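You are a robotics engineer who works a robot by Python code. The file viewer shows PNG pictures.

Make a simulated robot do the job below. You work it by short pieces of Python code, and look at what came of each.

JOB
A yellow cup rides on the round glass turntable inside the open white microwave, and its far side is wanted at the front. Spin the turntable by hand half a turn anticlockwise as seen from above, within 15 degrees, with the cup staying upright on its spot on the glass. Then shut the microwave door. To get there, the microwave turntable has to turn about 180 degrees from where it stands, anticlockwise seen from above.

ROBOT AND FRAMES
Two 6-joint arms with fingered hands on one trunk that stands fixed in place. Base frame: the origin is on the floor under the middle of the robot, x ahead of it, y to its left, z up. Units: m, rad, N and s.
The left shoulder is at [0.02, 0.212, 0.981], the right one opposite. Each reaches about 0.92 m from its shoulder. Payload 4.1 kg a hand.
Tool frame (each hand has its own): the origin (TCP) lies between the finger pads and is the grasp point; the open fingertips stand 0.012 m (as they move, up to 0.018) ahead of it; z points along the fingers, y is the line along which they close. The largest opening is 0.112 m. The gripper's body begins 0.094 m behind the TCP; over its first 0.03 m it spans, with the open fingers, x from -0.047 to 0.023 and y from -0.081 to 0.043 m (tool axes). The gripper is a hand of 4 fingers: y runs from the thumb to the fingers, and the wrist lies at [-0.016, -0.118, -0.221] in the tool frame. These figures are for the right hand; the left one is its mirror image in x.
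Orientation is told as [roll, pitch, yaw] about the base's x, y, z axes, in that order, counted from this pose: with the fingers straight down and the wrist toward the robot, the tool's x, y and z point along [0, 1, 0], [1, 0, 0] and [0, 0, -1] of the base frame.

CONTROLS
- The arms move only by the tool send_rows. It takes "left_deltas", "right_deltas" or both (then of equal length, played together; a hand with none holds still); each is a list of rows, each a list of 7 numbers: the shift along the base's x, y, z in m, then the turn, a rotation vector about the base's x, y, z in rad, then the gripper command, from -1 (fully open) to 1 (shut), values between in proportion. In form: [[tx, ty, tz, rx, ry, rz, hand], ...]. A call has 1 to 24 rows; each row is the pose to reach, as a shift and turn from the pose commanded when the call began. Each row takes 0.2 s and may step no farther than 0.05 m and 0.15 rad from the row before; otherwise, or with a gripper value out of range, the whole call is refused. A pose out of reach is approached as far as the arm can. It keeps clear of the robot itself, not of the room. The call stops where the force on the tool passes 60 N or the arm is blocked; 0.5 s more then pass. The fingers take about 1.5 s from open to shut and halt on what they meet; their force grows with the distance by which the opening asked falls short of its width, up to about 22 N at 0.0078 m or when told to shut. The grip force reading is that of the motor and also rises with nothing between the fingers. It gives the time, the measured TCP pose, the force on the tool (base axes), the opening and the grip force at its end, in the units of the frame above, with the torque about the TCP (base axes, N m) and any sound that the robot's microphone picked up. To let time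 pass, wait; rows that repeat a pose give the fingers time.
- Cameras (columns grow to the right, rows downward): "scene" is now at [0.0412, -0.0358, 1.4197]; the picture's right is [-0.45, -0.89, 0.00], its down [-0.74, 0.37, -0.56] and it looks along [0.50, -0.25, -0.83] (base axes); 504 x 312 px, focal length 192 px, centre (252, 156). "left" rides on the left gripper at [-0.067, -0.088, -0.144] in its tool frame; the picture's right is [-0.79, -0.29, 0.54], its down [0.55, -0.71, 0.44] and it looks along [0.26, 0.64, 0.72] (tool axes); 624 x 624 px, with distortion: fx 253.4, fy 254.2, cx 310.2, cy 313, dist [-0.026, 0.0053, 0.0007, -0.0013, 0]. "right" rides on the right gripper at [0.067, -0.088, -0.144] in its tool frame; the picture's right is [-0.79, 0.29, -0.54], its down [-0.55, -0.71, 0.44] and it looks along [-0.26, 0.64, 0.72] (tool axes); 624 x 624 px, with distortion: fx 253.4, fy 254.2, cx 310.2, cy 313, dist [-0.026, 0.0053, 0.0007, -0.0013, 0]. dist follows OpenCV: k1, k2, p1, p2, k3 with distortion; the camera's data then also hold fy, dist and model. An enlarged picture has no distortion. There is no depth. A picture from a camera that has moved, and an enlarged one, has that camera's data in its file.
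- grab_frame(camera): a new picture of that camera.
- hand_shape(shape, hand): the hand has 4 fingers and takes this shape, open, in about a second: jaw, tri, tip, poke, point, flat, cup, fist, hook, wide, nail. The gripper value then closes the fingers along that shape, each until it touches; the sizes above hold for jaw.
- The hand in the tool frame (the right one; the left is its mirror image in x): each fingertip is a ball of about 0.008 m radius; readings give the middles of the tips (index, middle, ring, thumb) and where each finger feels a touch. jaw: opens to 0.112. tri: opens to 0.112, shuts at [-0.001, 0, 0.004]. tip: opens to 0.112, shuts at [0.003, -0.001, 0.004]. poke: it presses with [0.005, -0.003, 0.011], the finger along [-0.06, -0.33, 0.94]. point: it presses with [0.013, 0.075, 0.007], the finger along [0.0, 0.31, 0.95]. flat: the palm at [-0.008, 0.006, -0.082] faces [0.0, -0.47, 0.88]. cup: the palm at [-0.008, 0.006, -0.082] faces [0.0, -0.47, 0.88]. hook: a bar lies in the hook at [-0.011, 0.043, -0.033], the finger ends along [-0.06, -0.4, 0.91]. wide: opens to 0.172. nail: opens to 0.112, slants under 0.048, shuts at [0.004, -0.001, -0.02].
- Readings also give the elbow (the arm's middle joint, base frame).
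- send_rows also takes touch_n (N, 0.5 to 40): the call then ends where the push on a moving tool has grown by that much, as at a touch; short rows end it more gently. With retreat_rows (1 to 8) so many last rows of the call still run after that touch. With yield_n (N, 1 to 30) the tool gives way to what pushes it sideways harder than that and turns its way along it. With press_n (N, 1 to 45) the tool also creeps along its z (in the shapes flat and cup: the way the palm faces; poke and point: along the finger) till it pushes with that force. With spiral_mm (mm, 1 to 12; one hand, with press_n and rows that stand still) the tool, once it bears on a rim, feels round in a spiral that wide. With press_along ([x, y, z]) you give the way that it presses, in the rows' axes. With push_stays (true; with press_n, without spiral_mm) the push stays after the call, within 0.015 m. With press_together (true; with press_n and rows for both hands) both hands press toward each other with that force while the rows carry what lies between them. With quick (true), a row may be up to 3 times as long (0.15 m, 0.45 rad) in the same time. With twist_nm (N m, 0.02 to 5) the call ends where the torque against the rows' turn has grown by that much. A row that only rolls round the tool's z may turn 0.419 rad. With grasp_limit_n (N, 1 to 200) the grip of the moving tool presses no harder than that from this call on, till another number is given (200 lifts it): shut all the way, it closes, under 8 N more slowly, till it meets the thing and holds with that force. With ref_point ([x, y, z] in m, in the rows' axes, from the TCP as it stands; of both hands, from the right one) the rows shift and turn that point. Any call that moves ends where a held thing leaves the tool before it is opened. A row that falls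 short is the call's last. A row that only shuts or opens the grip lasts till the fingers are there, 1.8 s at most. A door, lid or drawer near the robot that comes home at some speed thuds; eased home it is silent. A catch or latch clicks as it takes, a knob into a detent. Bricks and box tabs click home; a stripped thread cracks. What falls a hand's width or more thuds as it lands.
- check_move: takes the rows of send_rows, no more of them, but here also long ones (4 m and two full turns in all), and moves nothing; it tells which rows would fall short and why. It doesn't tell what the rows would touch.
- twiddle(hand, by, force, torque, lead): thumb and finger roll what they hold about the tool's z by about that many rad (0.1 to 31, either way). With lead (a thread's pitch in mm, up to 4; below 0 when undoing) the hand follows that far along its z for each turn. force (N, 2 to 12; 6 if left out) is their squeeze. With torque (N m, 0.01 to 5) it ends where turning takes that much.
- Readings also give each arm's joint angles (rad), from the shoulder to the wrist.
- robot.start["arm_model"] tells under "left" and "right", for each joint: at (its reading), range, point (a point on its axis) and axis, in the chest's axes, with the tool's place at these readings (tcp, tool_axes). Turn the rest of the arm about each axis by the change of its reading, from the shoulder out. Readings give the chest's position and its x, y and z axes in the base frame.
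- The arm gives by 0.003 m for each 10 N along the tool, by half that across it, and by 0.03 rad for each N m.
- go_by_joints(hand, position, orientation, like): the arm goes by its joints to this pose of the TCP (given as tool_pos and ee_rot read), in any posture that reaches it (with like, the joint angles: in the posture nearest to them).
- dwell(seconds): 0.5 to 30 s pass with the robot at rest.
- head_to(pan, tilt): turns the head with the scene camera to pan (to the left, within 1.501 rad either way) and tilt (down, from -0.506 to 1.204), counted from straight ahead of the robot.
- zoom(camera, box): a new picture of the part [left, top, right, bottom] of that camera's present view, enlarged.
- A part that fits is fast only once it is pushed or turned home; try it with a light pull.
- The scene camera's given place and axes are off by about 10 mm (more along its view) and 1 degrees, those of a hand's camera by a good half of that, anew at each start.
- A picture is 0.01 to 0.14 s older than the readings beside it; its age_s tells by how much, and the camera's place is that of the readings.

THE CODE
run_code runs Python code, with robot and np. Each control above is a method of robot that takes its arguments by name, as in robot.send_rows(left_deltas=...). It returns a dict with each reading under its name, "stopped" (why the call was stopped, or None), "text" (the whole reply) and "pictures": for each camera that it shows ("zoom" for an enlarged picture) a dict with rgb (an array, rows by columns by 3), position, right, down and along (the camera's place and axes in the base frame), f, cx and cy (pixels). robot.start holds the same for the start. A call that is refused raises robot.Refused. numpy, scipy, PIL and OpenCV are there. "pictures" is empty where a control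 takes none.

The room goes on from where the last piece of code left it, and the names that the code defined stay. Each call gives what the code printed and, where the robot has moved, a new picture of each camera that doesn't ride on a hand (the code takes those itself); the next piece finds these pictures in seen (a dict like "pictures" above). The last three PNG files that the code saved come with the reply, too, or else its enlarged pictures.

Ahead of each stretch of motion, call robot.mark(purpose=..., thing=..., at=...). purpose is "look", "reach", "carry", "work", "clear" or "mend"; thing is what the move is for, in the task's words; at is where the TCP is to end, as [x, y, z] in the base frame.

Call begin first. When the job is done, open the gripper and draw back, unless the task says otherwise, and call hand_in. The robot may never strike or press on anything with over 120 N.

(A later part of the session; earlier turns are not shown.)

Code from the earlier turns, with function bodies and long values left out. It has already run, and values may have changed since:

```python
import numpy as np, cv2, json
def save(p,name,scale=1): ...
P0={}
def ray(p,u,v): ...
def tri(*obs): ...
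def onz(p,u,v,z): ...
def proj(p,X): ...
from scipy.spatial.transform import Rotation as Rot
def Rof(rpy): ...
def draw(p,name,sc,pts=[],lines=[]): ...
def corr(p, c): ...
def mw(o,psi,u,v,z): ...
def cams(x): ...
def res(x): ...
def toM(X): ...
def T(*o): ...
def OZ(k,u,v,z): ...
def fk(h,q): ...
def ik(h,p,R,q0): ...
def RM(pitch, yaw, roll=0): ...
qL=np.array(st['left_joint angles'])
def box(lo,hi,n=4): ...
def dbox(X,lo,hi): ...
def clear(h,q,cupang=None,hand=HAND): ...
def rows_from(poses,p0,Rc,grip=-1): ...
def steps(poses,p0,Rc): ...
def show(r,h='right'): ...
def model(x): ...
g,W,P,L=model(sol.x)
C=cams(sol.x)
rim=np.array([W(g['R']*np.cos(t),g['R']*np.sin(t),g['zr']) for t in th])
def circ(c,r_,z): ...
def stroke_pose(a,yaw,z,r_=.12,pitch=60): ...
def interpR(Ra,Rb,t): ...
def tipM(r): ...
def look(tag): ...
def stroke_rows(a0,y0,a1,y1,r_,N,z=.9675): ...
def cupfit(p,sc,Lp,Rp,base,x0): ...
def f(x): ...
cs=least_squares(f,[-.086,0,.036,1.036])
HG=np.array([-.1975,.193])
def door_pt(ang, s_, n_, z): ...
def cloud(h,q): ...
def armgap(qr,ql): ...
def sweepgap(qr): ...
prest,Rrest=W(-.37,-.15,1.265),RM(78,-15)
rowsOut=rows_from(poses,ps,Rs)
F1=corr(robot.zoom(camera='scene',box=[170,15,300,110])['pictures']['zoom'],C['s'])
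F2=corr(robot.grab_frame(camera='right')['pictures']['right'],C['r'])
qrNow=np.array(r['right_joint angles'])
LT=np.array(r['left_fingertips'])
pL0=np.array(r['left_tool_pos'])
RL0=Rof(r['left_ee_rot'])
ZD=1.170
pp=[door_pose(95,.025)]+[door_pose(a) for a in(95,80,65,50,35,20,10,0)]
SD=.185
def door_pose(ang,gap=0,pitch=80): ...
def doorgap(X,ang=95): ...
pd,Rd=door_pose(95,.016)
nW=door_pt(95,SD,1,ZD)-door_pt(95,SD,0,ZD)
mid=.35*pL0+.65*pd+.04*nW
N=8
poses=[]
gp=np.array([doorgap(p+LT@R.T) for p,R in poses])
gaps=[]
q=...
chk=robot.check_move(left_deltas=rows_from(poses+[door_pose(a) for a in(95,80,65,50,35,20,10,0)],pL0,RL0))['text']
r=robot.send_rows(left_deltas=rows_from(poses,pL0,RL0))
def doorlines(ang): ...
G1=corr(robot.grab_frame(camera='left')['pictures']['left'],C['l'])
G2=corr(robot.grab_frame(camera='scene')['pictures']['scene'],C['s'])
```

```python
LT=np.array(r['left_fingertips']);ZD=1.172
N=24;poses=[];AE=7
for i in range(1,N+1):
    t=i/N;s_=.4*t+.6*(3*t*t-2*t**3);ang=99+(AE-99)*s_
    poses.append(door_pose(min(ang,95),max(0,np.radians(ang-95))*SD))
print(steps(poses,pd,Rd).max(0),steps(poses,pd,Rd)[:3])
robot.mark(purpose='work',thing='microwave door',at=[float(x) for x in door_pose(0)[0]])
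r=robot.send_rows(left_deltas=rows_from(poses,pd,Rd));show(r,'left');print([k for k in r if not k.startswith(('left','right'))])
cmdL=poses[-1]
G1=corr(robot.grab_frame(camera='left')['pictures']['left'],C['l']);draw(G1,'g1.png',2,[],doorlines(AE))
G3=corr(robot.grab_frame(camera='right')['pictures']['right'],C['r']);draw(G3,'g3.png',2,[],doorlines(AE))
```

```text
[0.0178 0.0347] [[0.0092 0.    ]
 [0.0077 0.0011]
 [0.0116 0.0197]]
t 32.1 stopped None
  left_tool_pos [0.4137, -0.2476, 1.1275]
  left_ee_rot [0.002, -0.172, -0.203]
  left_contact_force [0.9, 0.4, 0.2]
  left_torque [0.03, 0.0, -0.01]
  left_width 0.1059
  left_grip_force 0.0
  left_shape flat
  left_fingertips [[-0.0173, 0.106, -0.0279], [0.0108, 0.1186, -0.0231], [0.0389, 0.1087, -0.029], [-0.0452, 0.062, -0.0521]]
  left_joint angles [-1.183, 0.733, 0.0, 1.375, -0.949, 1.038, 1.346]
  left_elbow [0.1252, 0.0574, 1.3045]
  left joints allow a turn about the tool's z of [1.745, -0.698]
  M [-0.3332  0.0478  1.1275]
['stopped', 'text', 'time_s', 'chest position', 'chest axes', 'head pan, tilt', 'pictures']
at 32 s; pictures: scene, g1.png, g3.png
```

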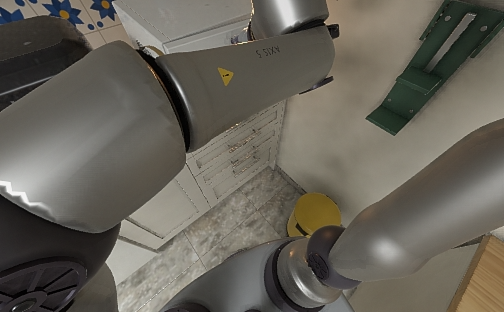

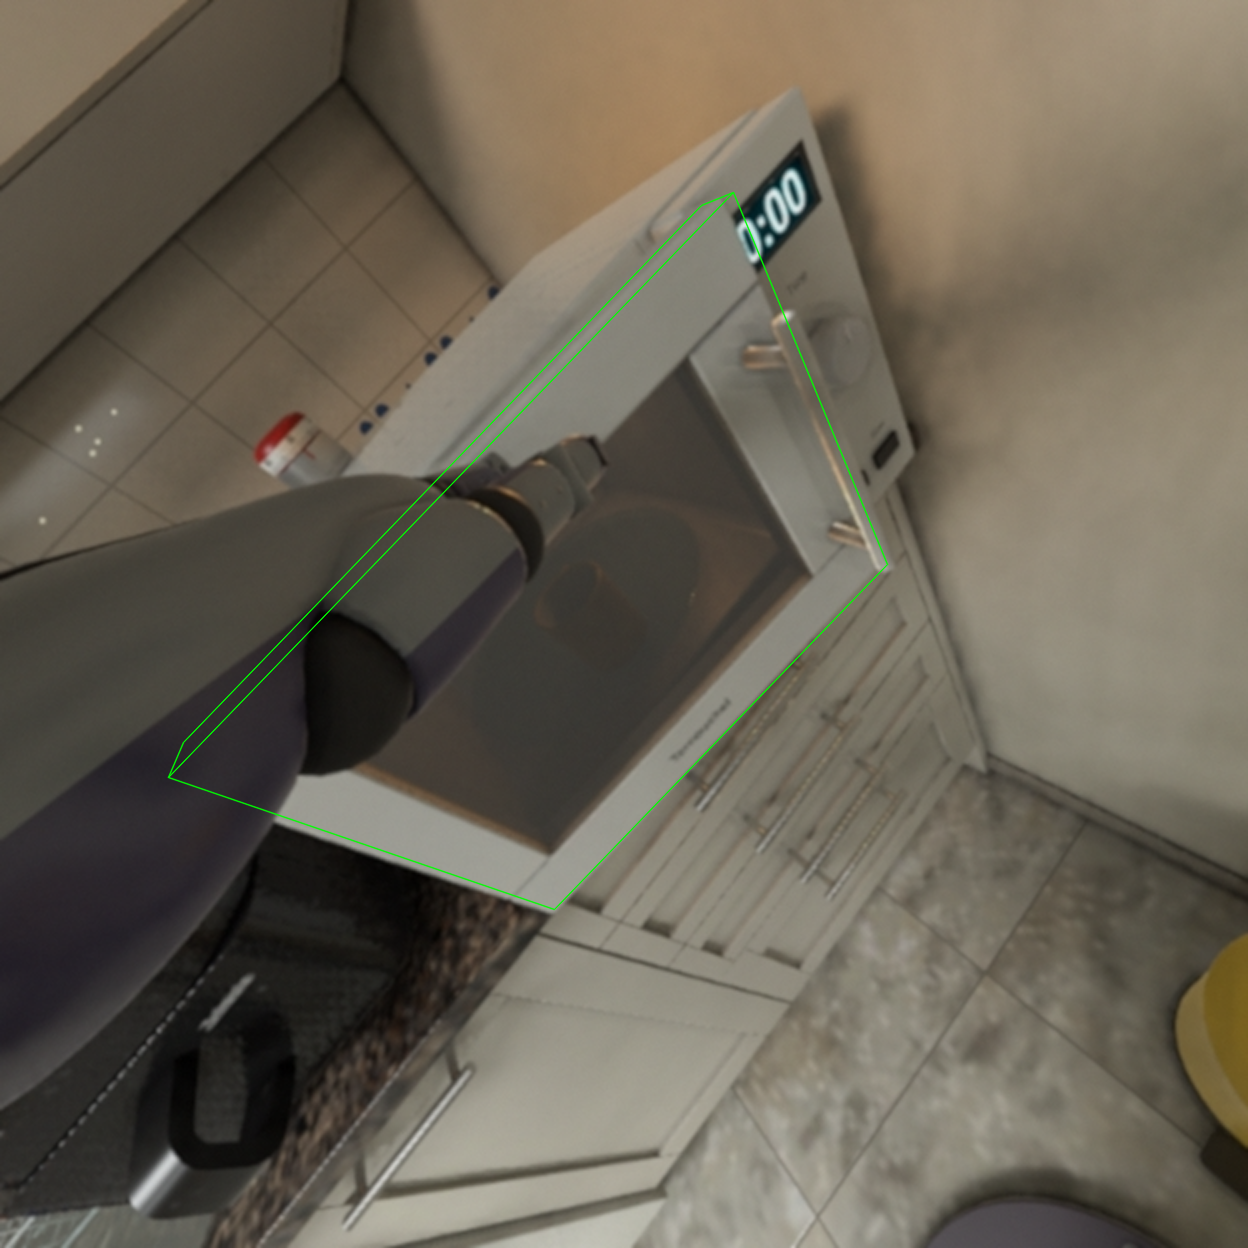

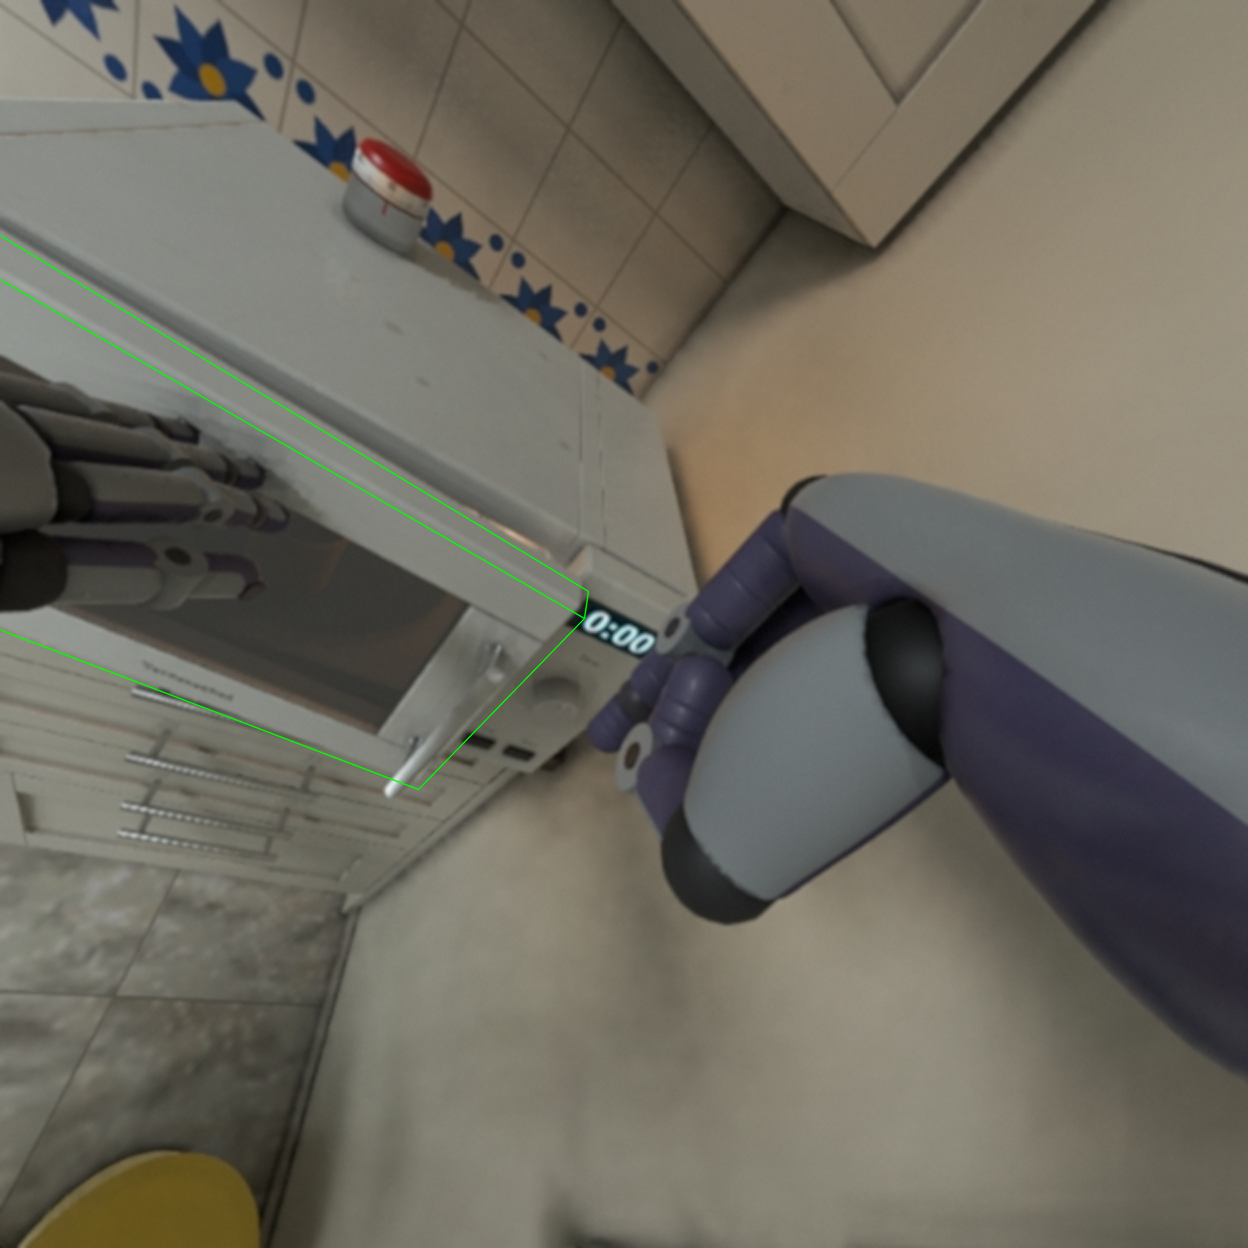

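```python
dv=door_pose(0)[0]-cmdL[0];Rv=Rot.from_matrix(door_pose(0)[1]@cmdL[1].T).as_rotvec();print(dv,np.linalg.norm(dv))
inw=W(1,0,0)-W(0,0,0)
dirv=door_pt(0,SD,0,1)-door_pt(AE,SD,0,1);dirv/=np.linalg.norm(dirv)
rows=[[*map(float,dirv*.003*i),0,0,0,-1] for i in range(1,12)]
r=robot.send_rows(left_deltas=rows,touch_n=12);show(r,'left');print([ (k,r[k]) for k in r if not k.startswith(('left','right','chest','text','pictures'))])
print('tips',toM(np.array(r['left_tool_pos'])+np.array(r['left_fingertips'])@Rof(r['left_ee_rot']).T))
G3=corr(robot.zoom(camera='right',box=[150,190,370,410])['pictures']['zoom'],C['r']);draw(G3,'g3.png',2)
G1=corr(robot.zoom(camera='left',box=[230,30,490,290])['pictures']['zoom'],C['l']);draw(G1,'g1.png',2)
```

```text
[ 0.0206 -0.0029  0.    ] 0.020819947141238387
t 34.7 stopped stopped in row 10 (left hand): the force on the tool changed by as much as was asked; the commanded pose now lies on the row's line, as far along as the tool got
  left_tool_pos [0.4354, -0.2459, 1.1305]
  left_ee_rot [0.003, -0.199, -0.203]
  left_contact_force [-5.6, -2.0, 0.3]
  left_torque [0.09, -0.4, -0.11]
  left_width 0.1059
  left_grip_force 0.0
  left_shape flat
  left_fingertips [[-0.0173, 0.106, -0.0279], [0.0109, 0.1181, -0.023], [0.0387, 0.107, -0.0266], [-0.044, 0.0634, -0.0522]]
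  left_touch [None, None, [0.0447, 0.1151, -0.026], None]
  left_joint angles [-1.15, 0.749, 0.0, 1.349, -0.977, 1.016, 1.328]
  left_elbow [0.1351, 0.0569, 1.2986]
  left joints allow a turn about the tool's z of [1.571, -0.698]
  M [-0.3117  0.0445  1.1305]
[('stopped', "stopped in row 10 (left hand): the force on the tool changed by as much as was asked; the commanded pose now lies on the row's line, as far along as the tool got"), ('time_s', 34.7), ('head pan, tilt', [-0.466, 0.976]), ('heard', 'click'), ('stopped in row 10 (left hand)', "the force on the tool changed by as much as was asked; the commanded pose now lies on the row's line, as far along as the tool got")]
tips [[-0.2299 -0.0129  1.1788]
 [-0.2063  0.0073  1.1764]
 [-0.2051  0.0374  1.1778]
 [-0.2834 -0.0175  1.1941]]
at 35 s; pictures: scene, g3.png, g1.png
```

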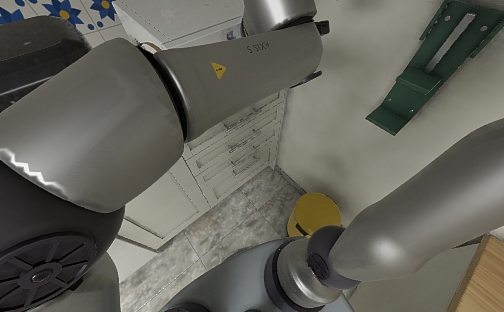

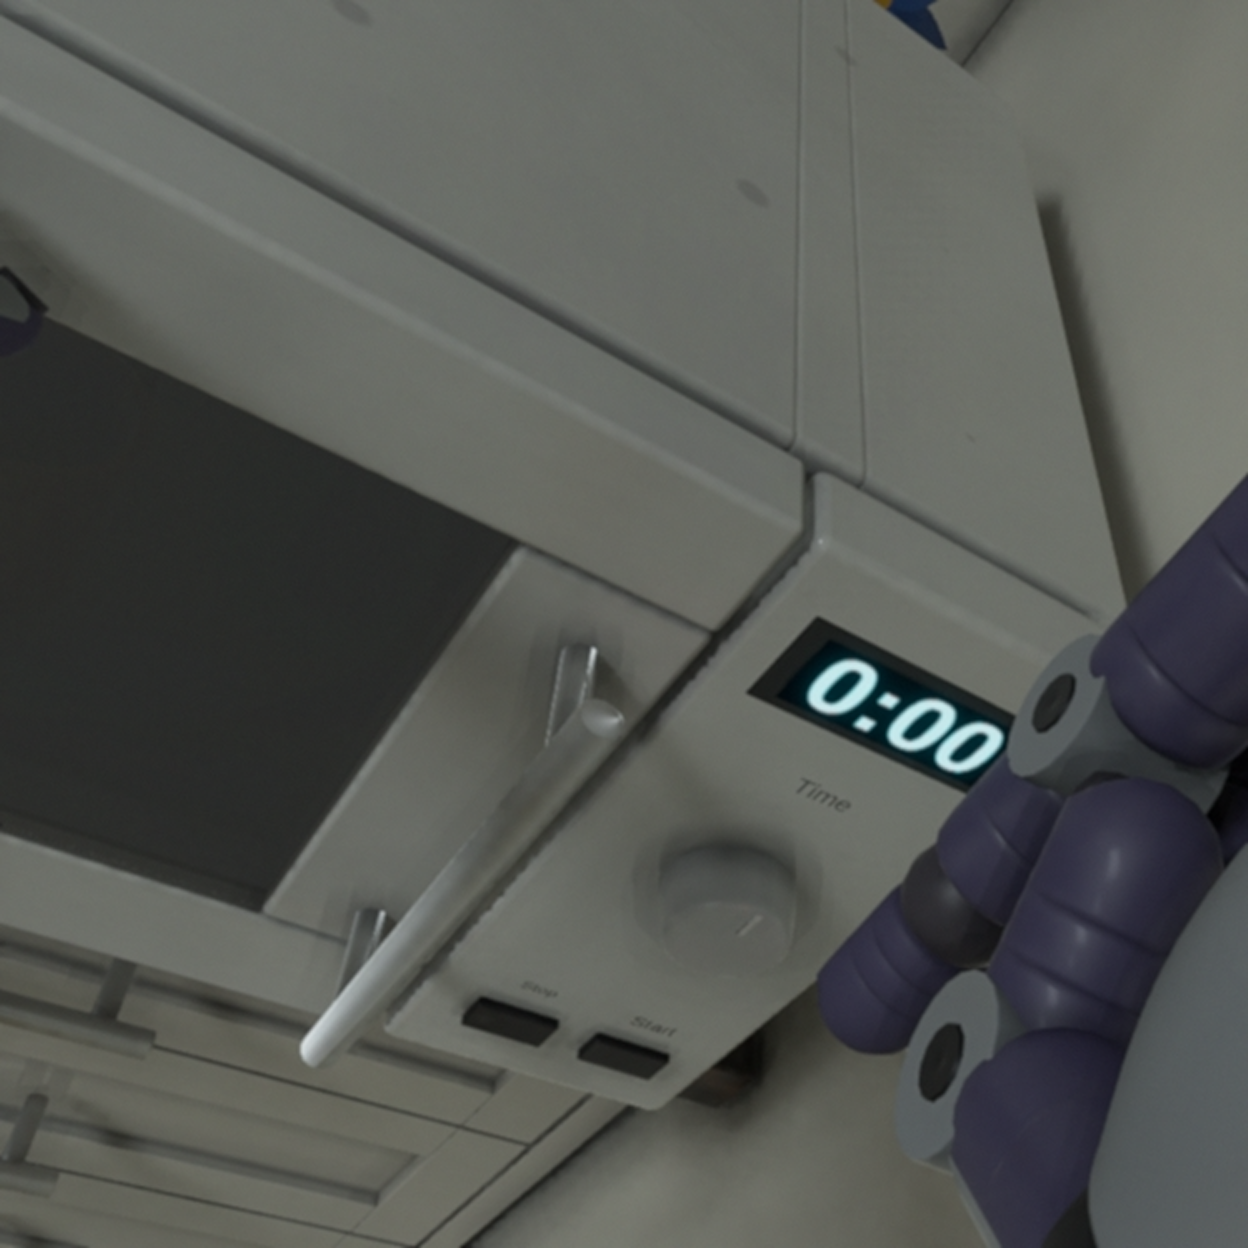

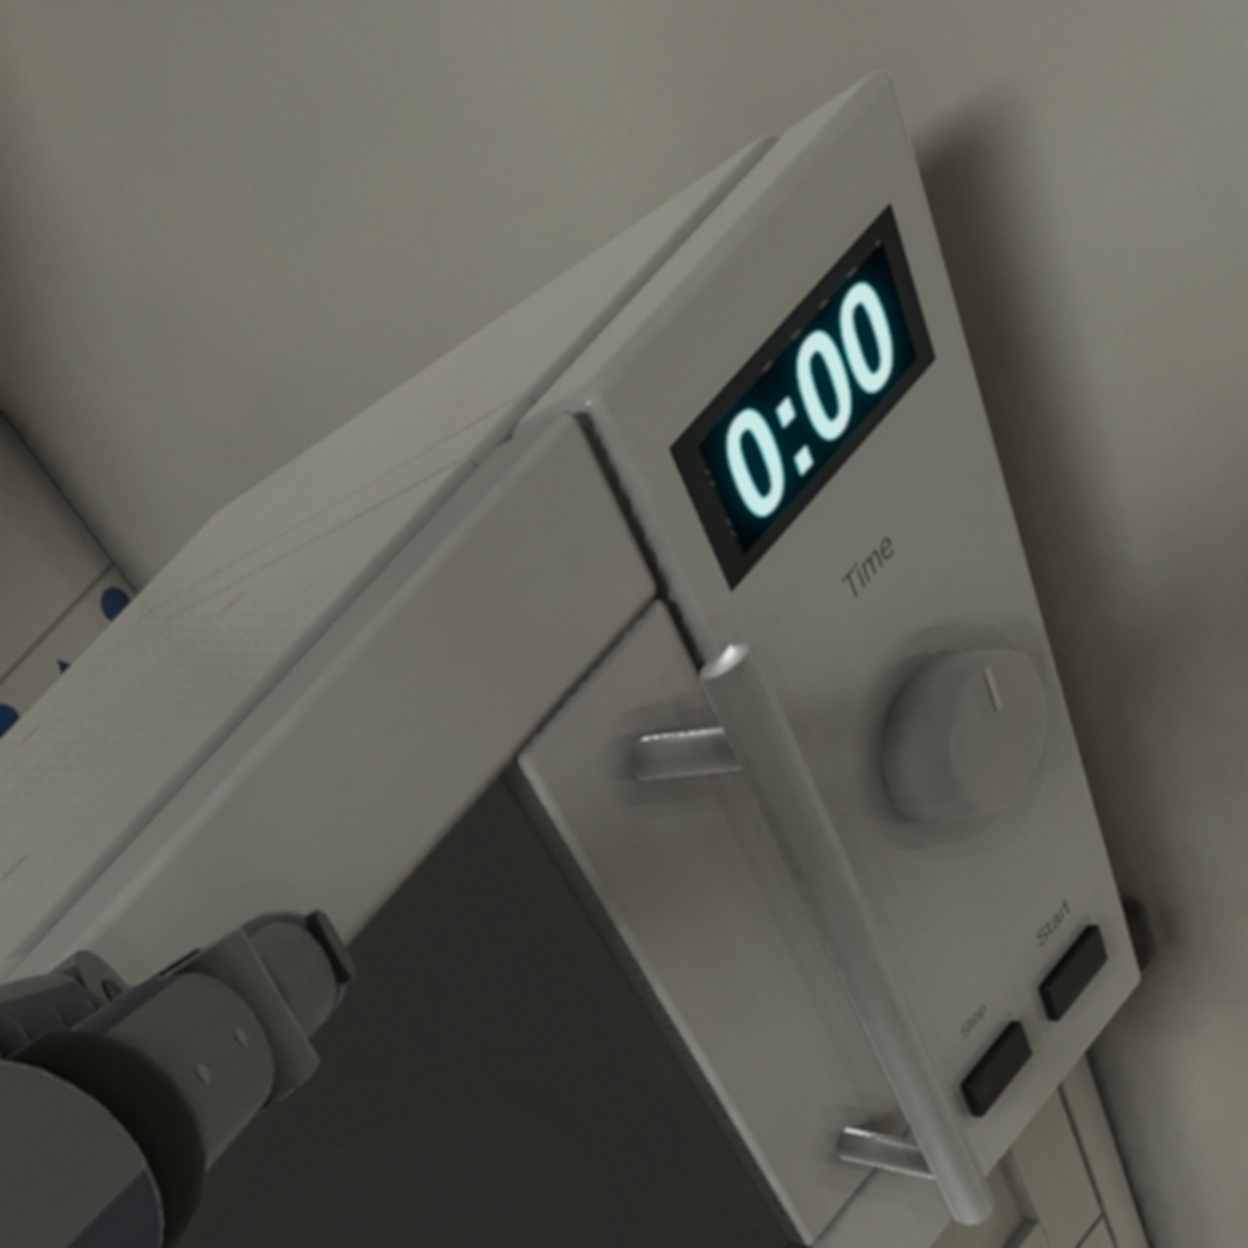

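```python
pc=np.array(r['left_tool_pos']);Rc_=cmdL[1]
pe=np.array([.29,-.02,1.17]);Re=RM(80,-45);mid=pc-.10*inw+[0,.02,.005]
N=10;poses=[];q=np.array(r['left_joint angles']);gs=[]
for i in range(1,N+1):
    t=i/N;s_=.35*t+.65*(3*t*t-2*t**3);p=(1-s_)**2*pc+2*s_*(1-s_)*mid+s_**2*pe;R=interpR(Rc_,Re,s_);poses.append((p,R))
    q,e=ik('left',p,R,q);gs.append((armgap(qrNow,q),np.linalg.norm(fk('left',q)[2][5]-P0['scene']['position']),doorgap(p+LT@R.T,0).min()))
ms=steps(poses,pc,Rc_).max(0);print(np.round(gs,3),ms)
rows=rows_from(poses,pc,Rc_);chk=robot.check_move(left_deltas=rows)['text'];print(chk)
assert 'every row is in reach' in chk and ms[0]<.05 and np.min(gs,0)[1]>.13
robot.mark(purpose='clear',thing='microwave door',at=[float(x) for x in pe])
r=robot.send_rows(left_deltas=rows);show(r,'left');print(r.get('heard'))
G3=corr(robot.zoom(camera='right',box=[150,190,370,410])['pictures']['zoom'],C['r']);draw(G3,'g3.png',2)
G2=corr(robot.zoom(camera='scene',box=[150,0,330,135])['pictures']['zoom'],C['s']);draw(G2,'g2.png',3)
```

```text
[[0.095 0.3   0.006]
 [0.096 0.284 0.021]
 [0.104 0.263 0.038]
 [0.123 0.236 0.055]
 [0.133 0.206 0.069]
 [0.138 0.178 0.081]
 [0.158 0.159 0.088]
 [0.188 0.156 0.093]
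 [0.218 0.164 0.102]
 [0.239 0.176 0.113]] [0.0424 0.0463]
every row is in reach
left fingertips at the last pose, as now bent (base frame): [[0.367, -0.084, 1.215], [0.393, -0.067, 1.212], [0.398, -0.037, 1.213], [0.313, -0.084, 1.231]]
t 37.2 stopped None
  left_tool_pos [0.2911, -0.0199, 1.1701]
  left_ee_rot [-0.004, -0.176, -0.55]
  left_contact_force [0.4, 0.1, 0.2]
  left_torque [0.0, 0.04, -0.04]
  left_width 0.1059
  left_grip_force 0.0
  left_shape flat
  left_fingertips [[-0.0173, 0.106, -0.0279], [0.0109, 0.1181, -0.023], [0.0391, 0.1077, -0.0279], [-0.046, 0.0619, -0.0522]]
  left_joint angles [-1.201, -0.077, 0.0, 2.124, -0.791, 0.848, 0.993]
  left_elbow [0.0223, 0.3297, 1.3325]
  left joints allow a turn about the tool's z of [2.443, -1.92]
  M [-0.3998  0.2977  1.1701]
None
at 37 s; pictures: scene, g3.png, g2.png
```

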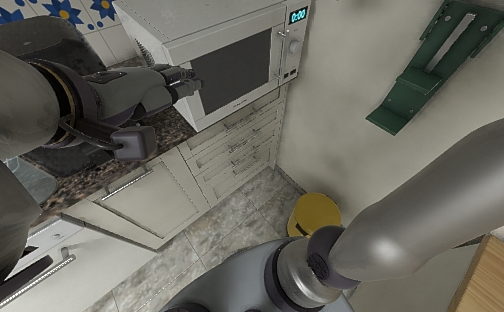

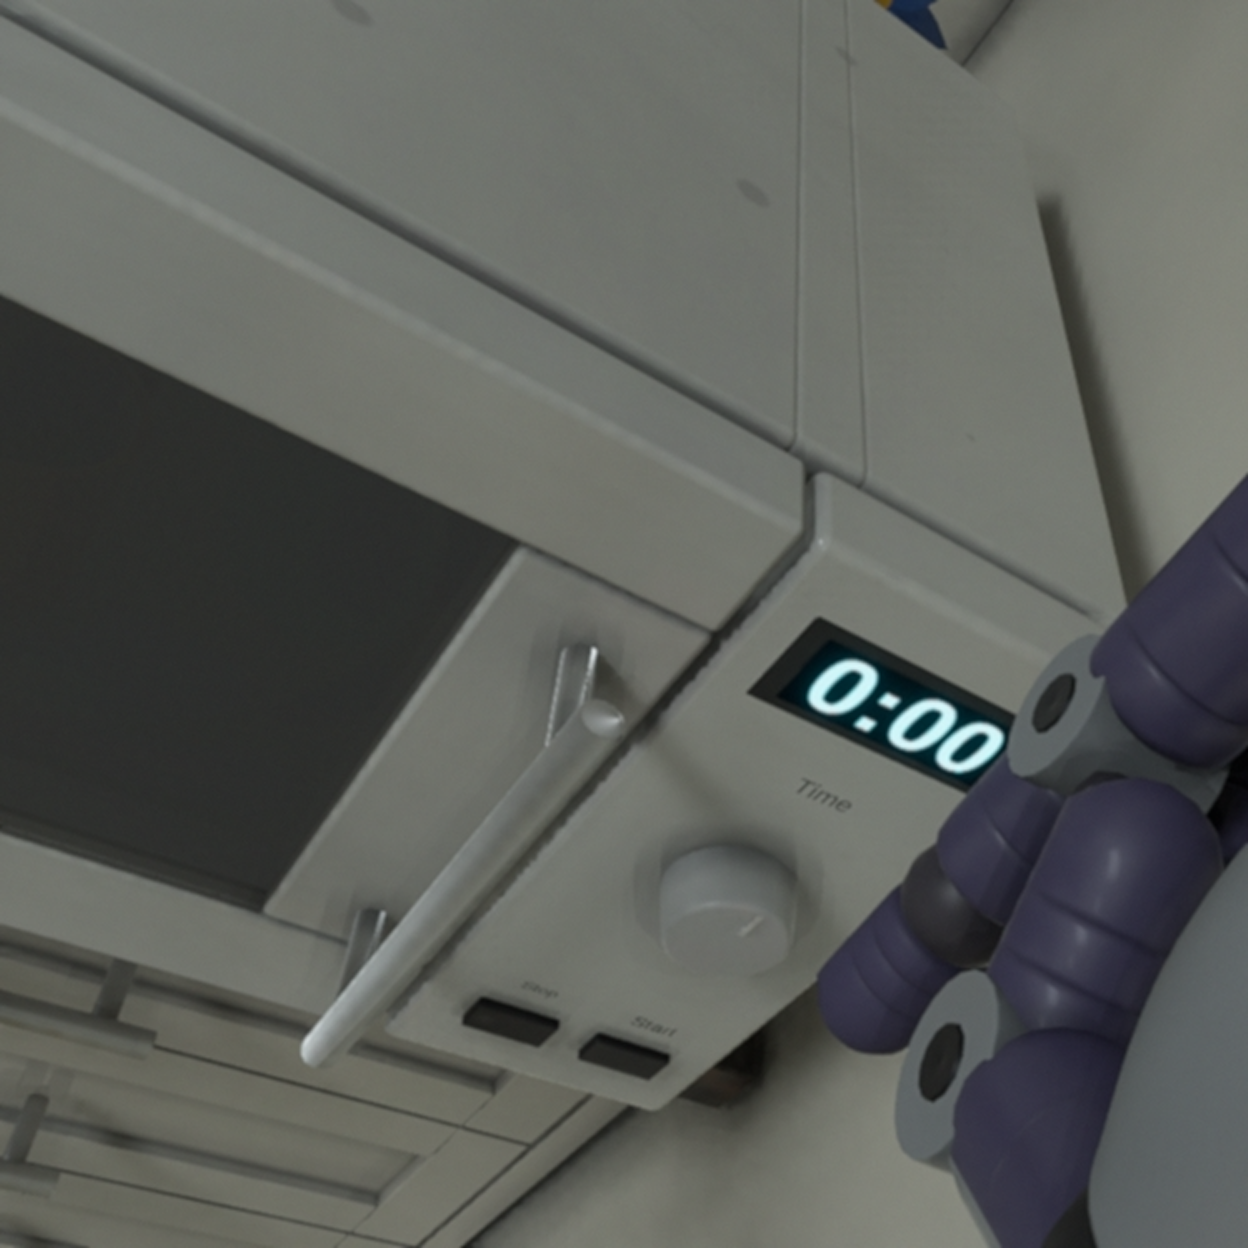

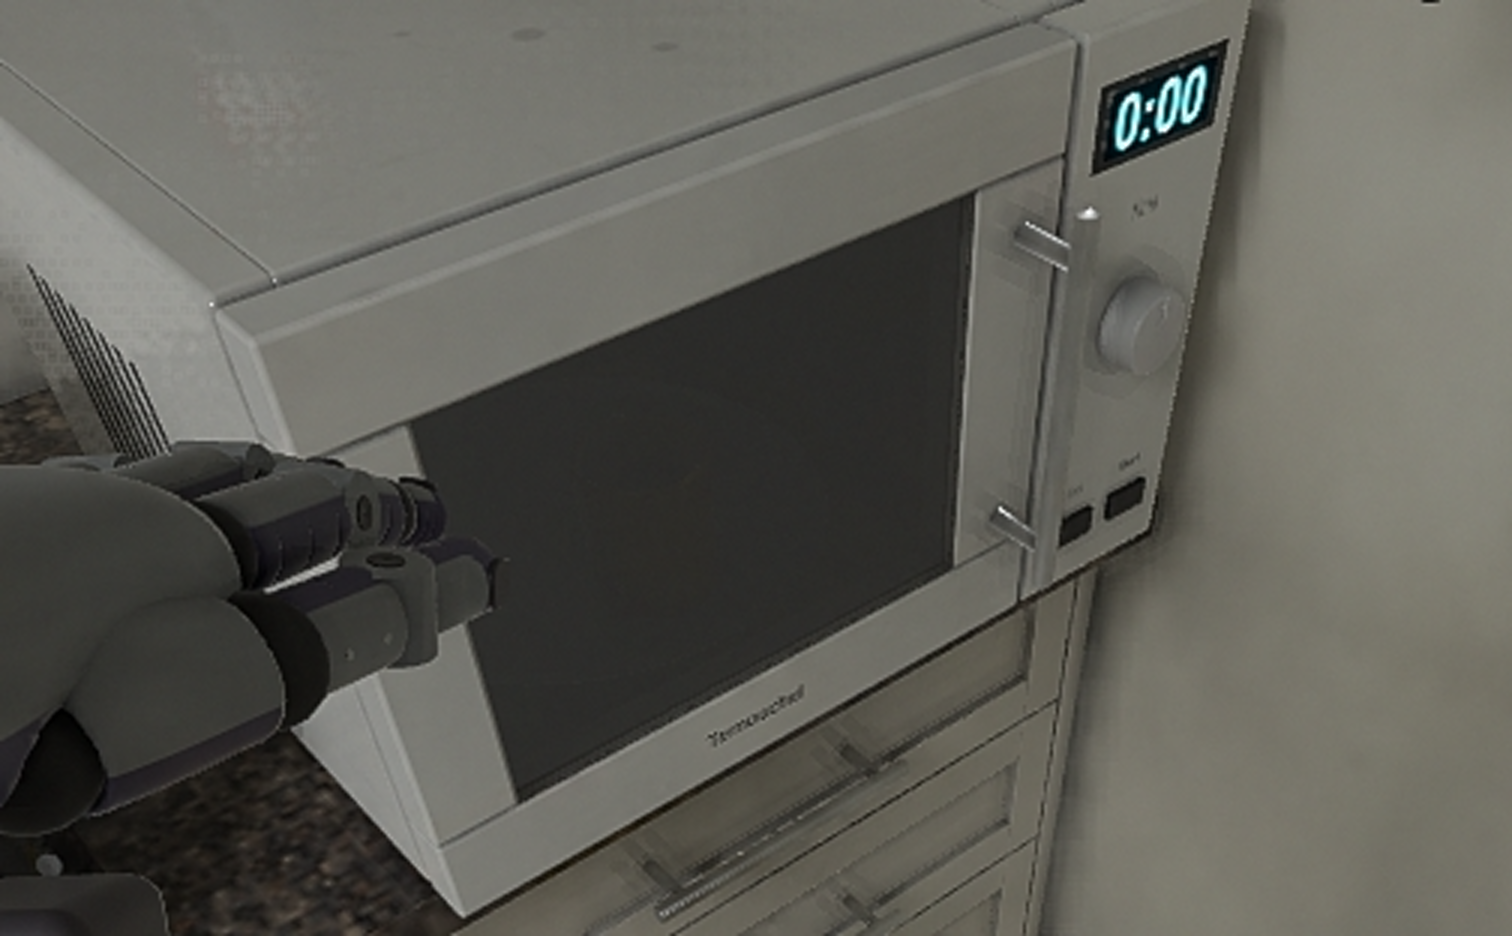

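Request:
hand_in()

```text
Handed in.
```

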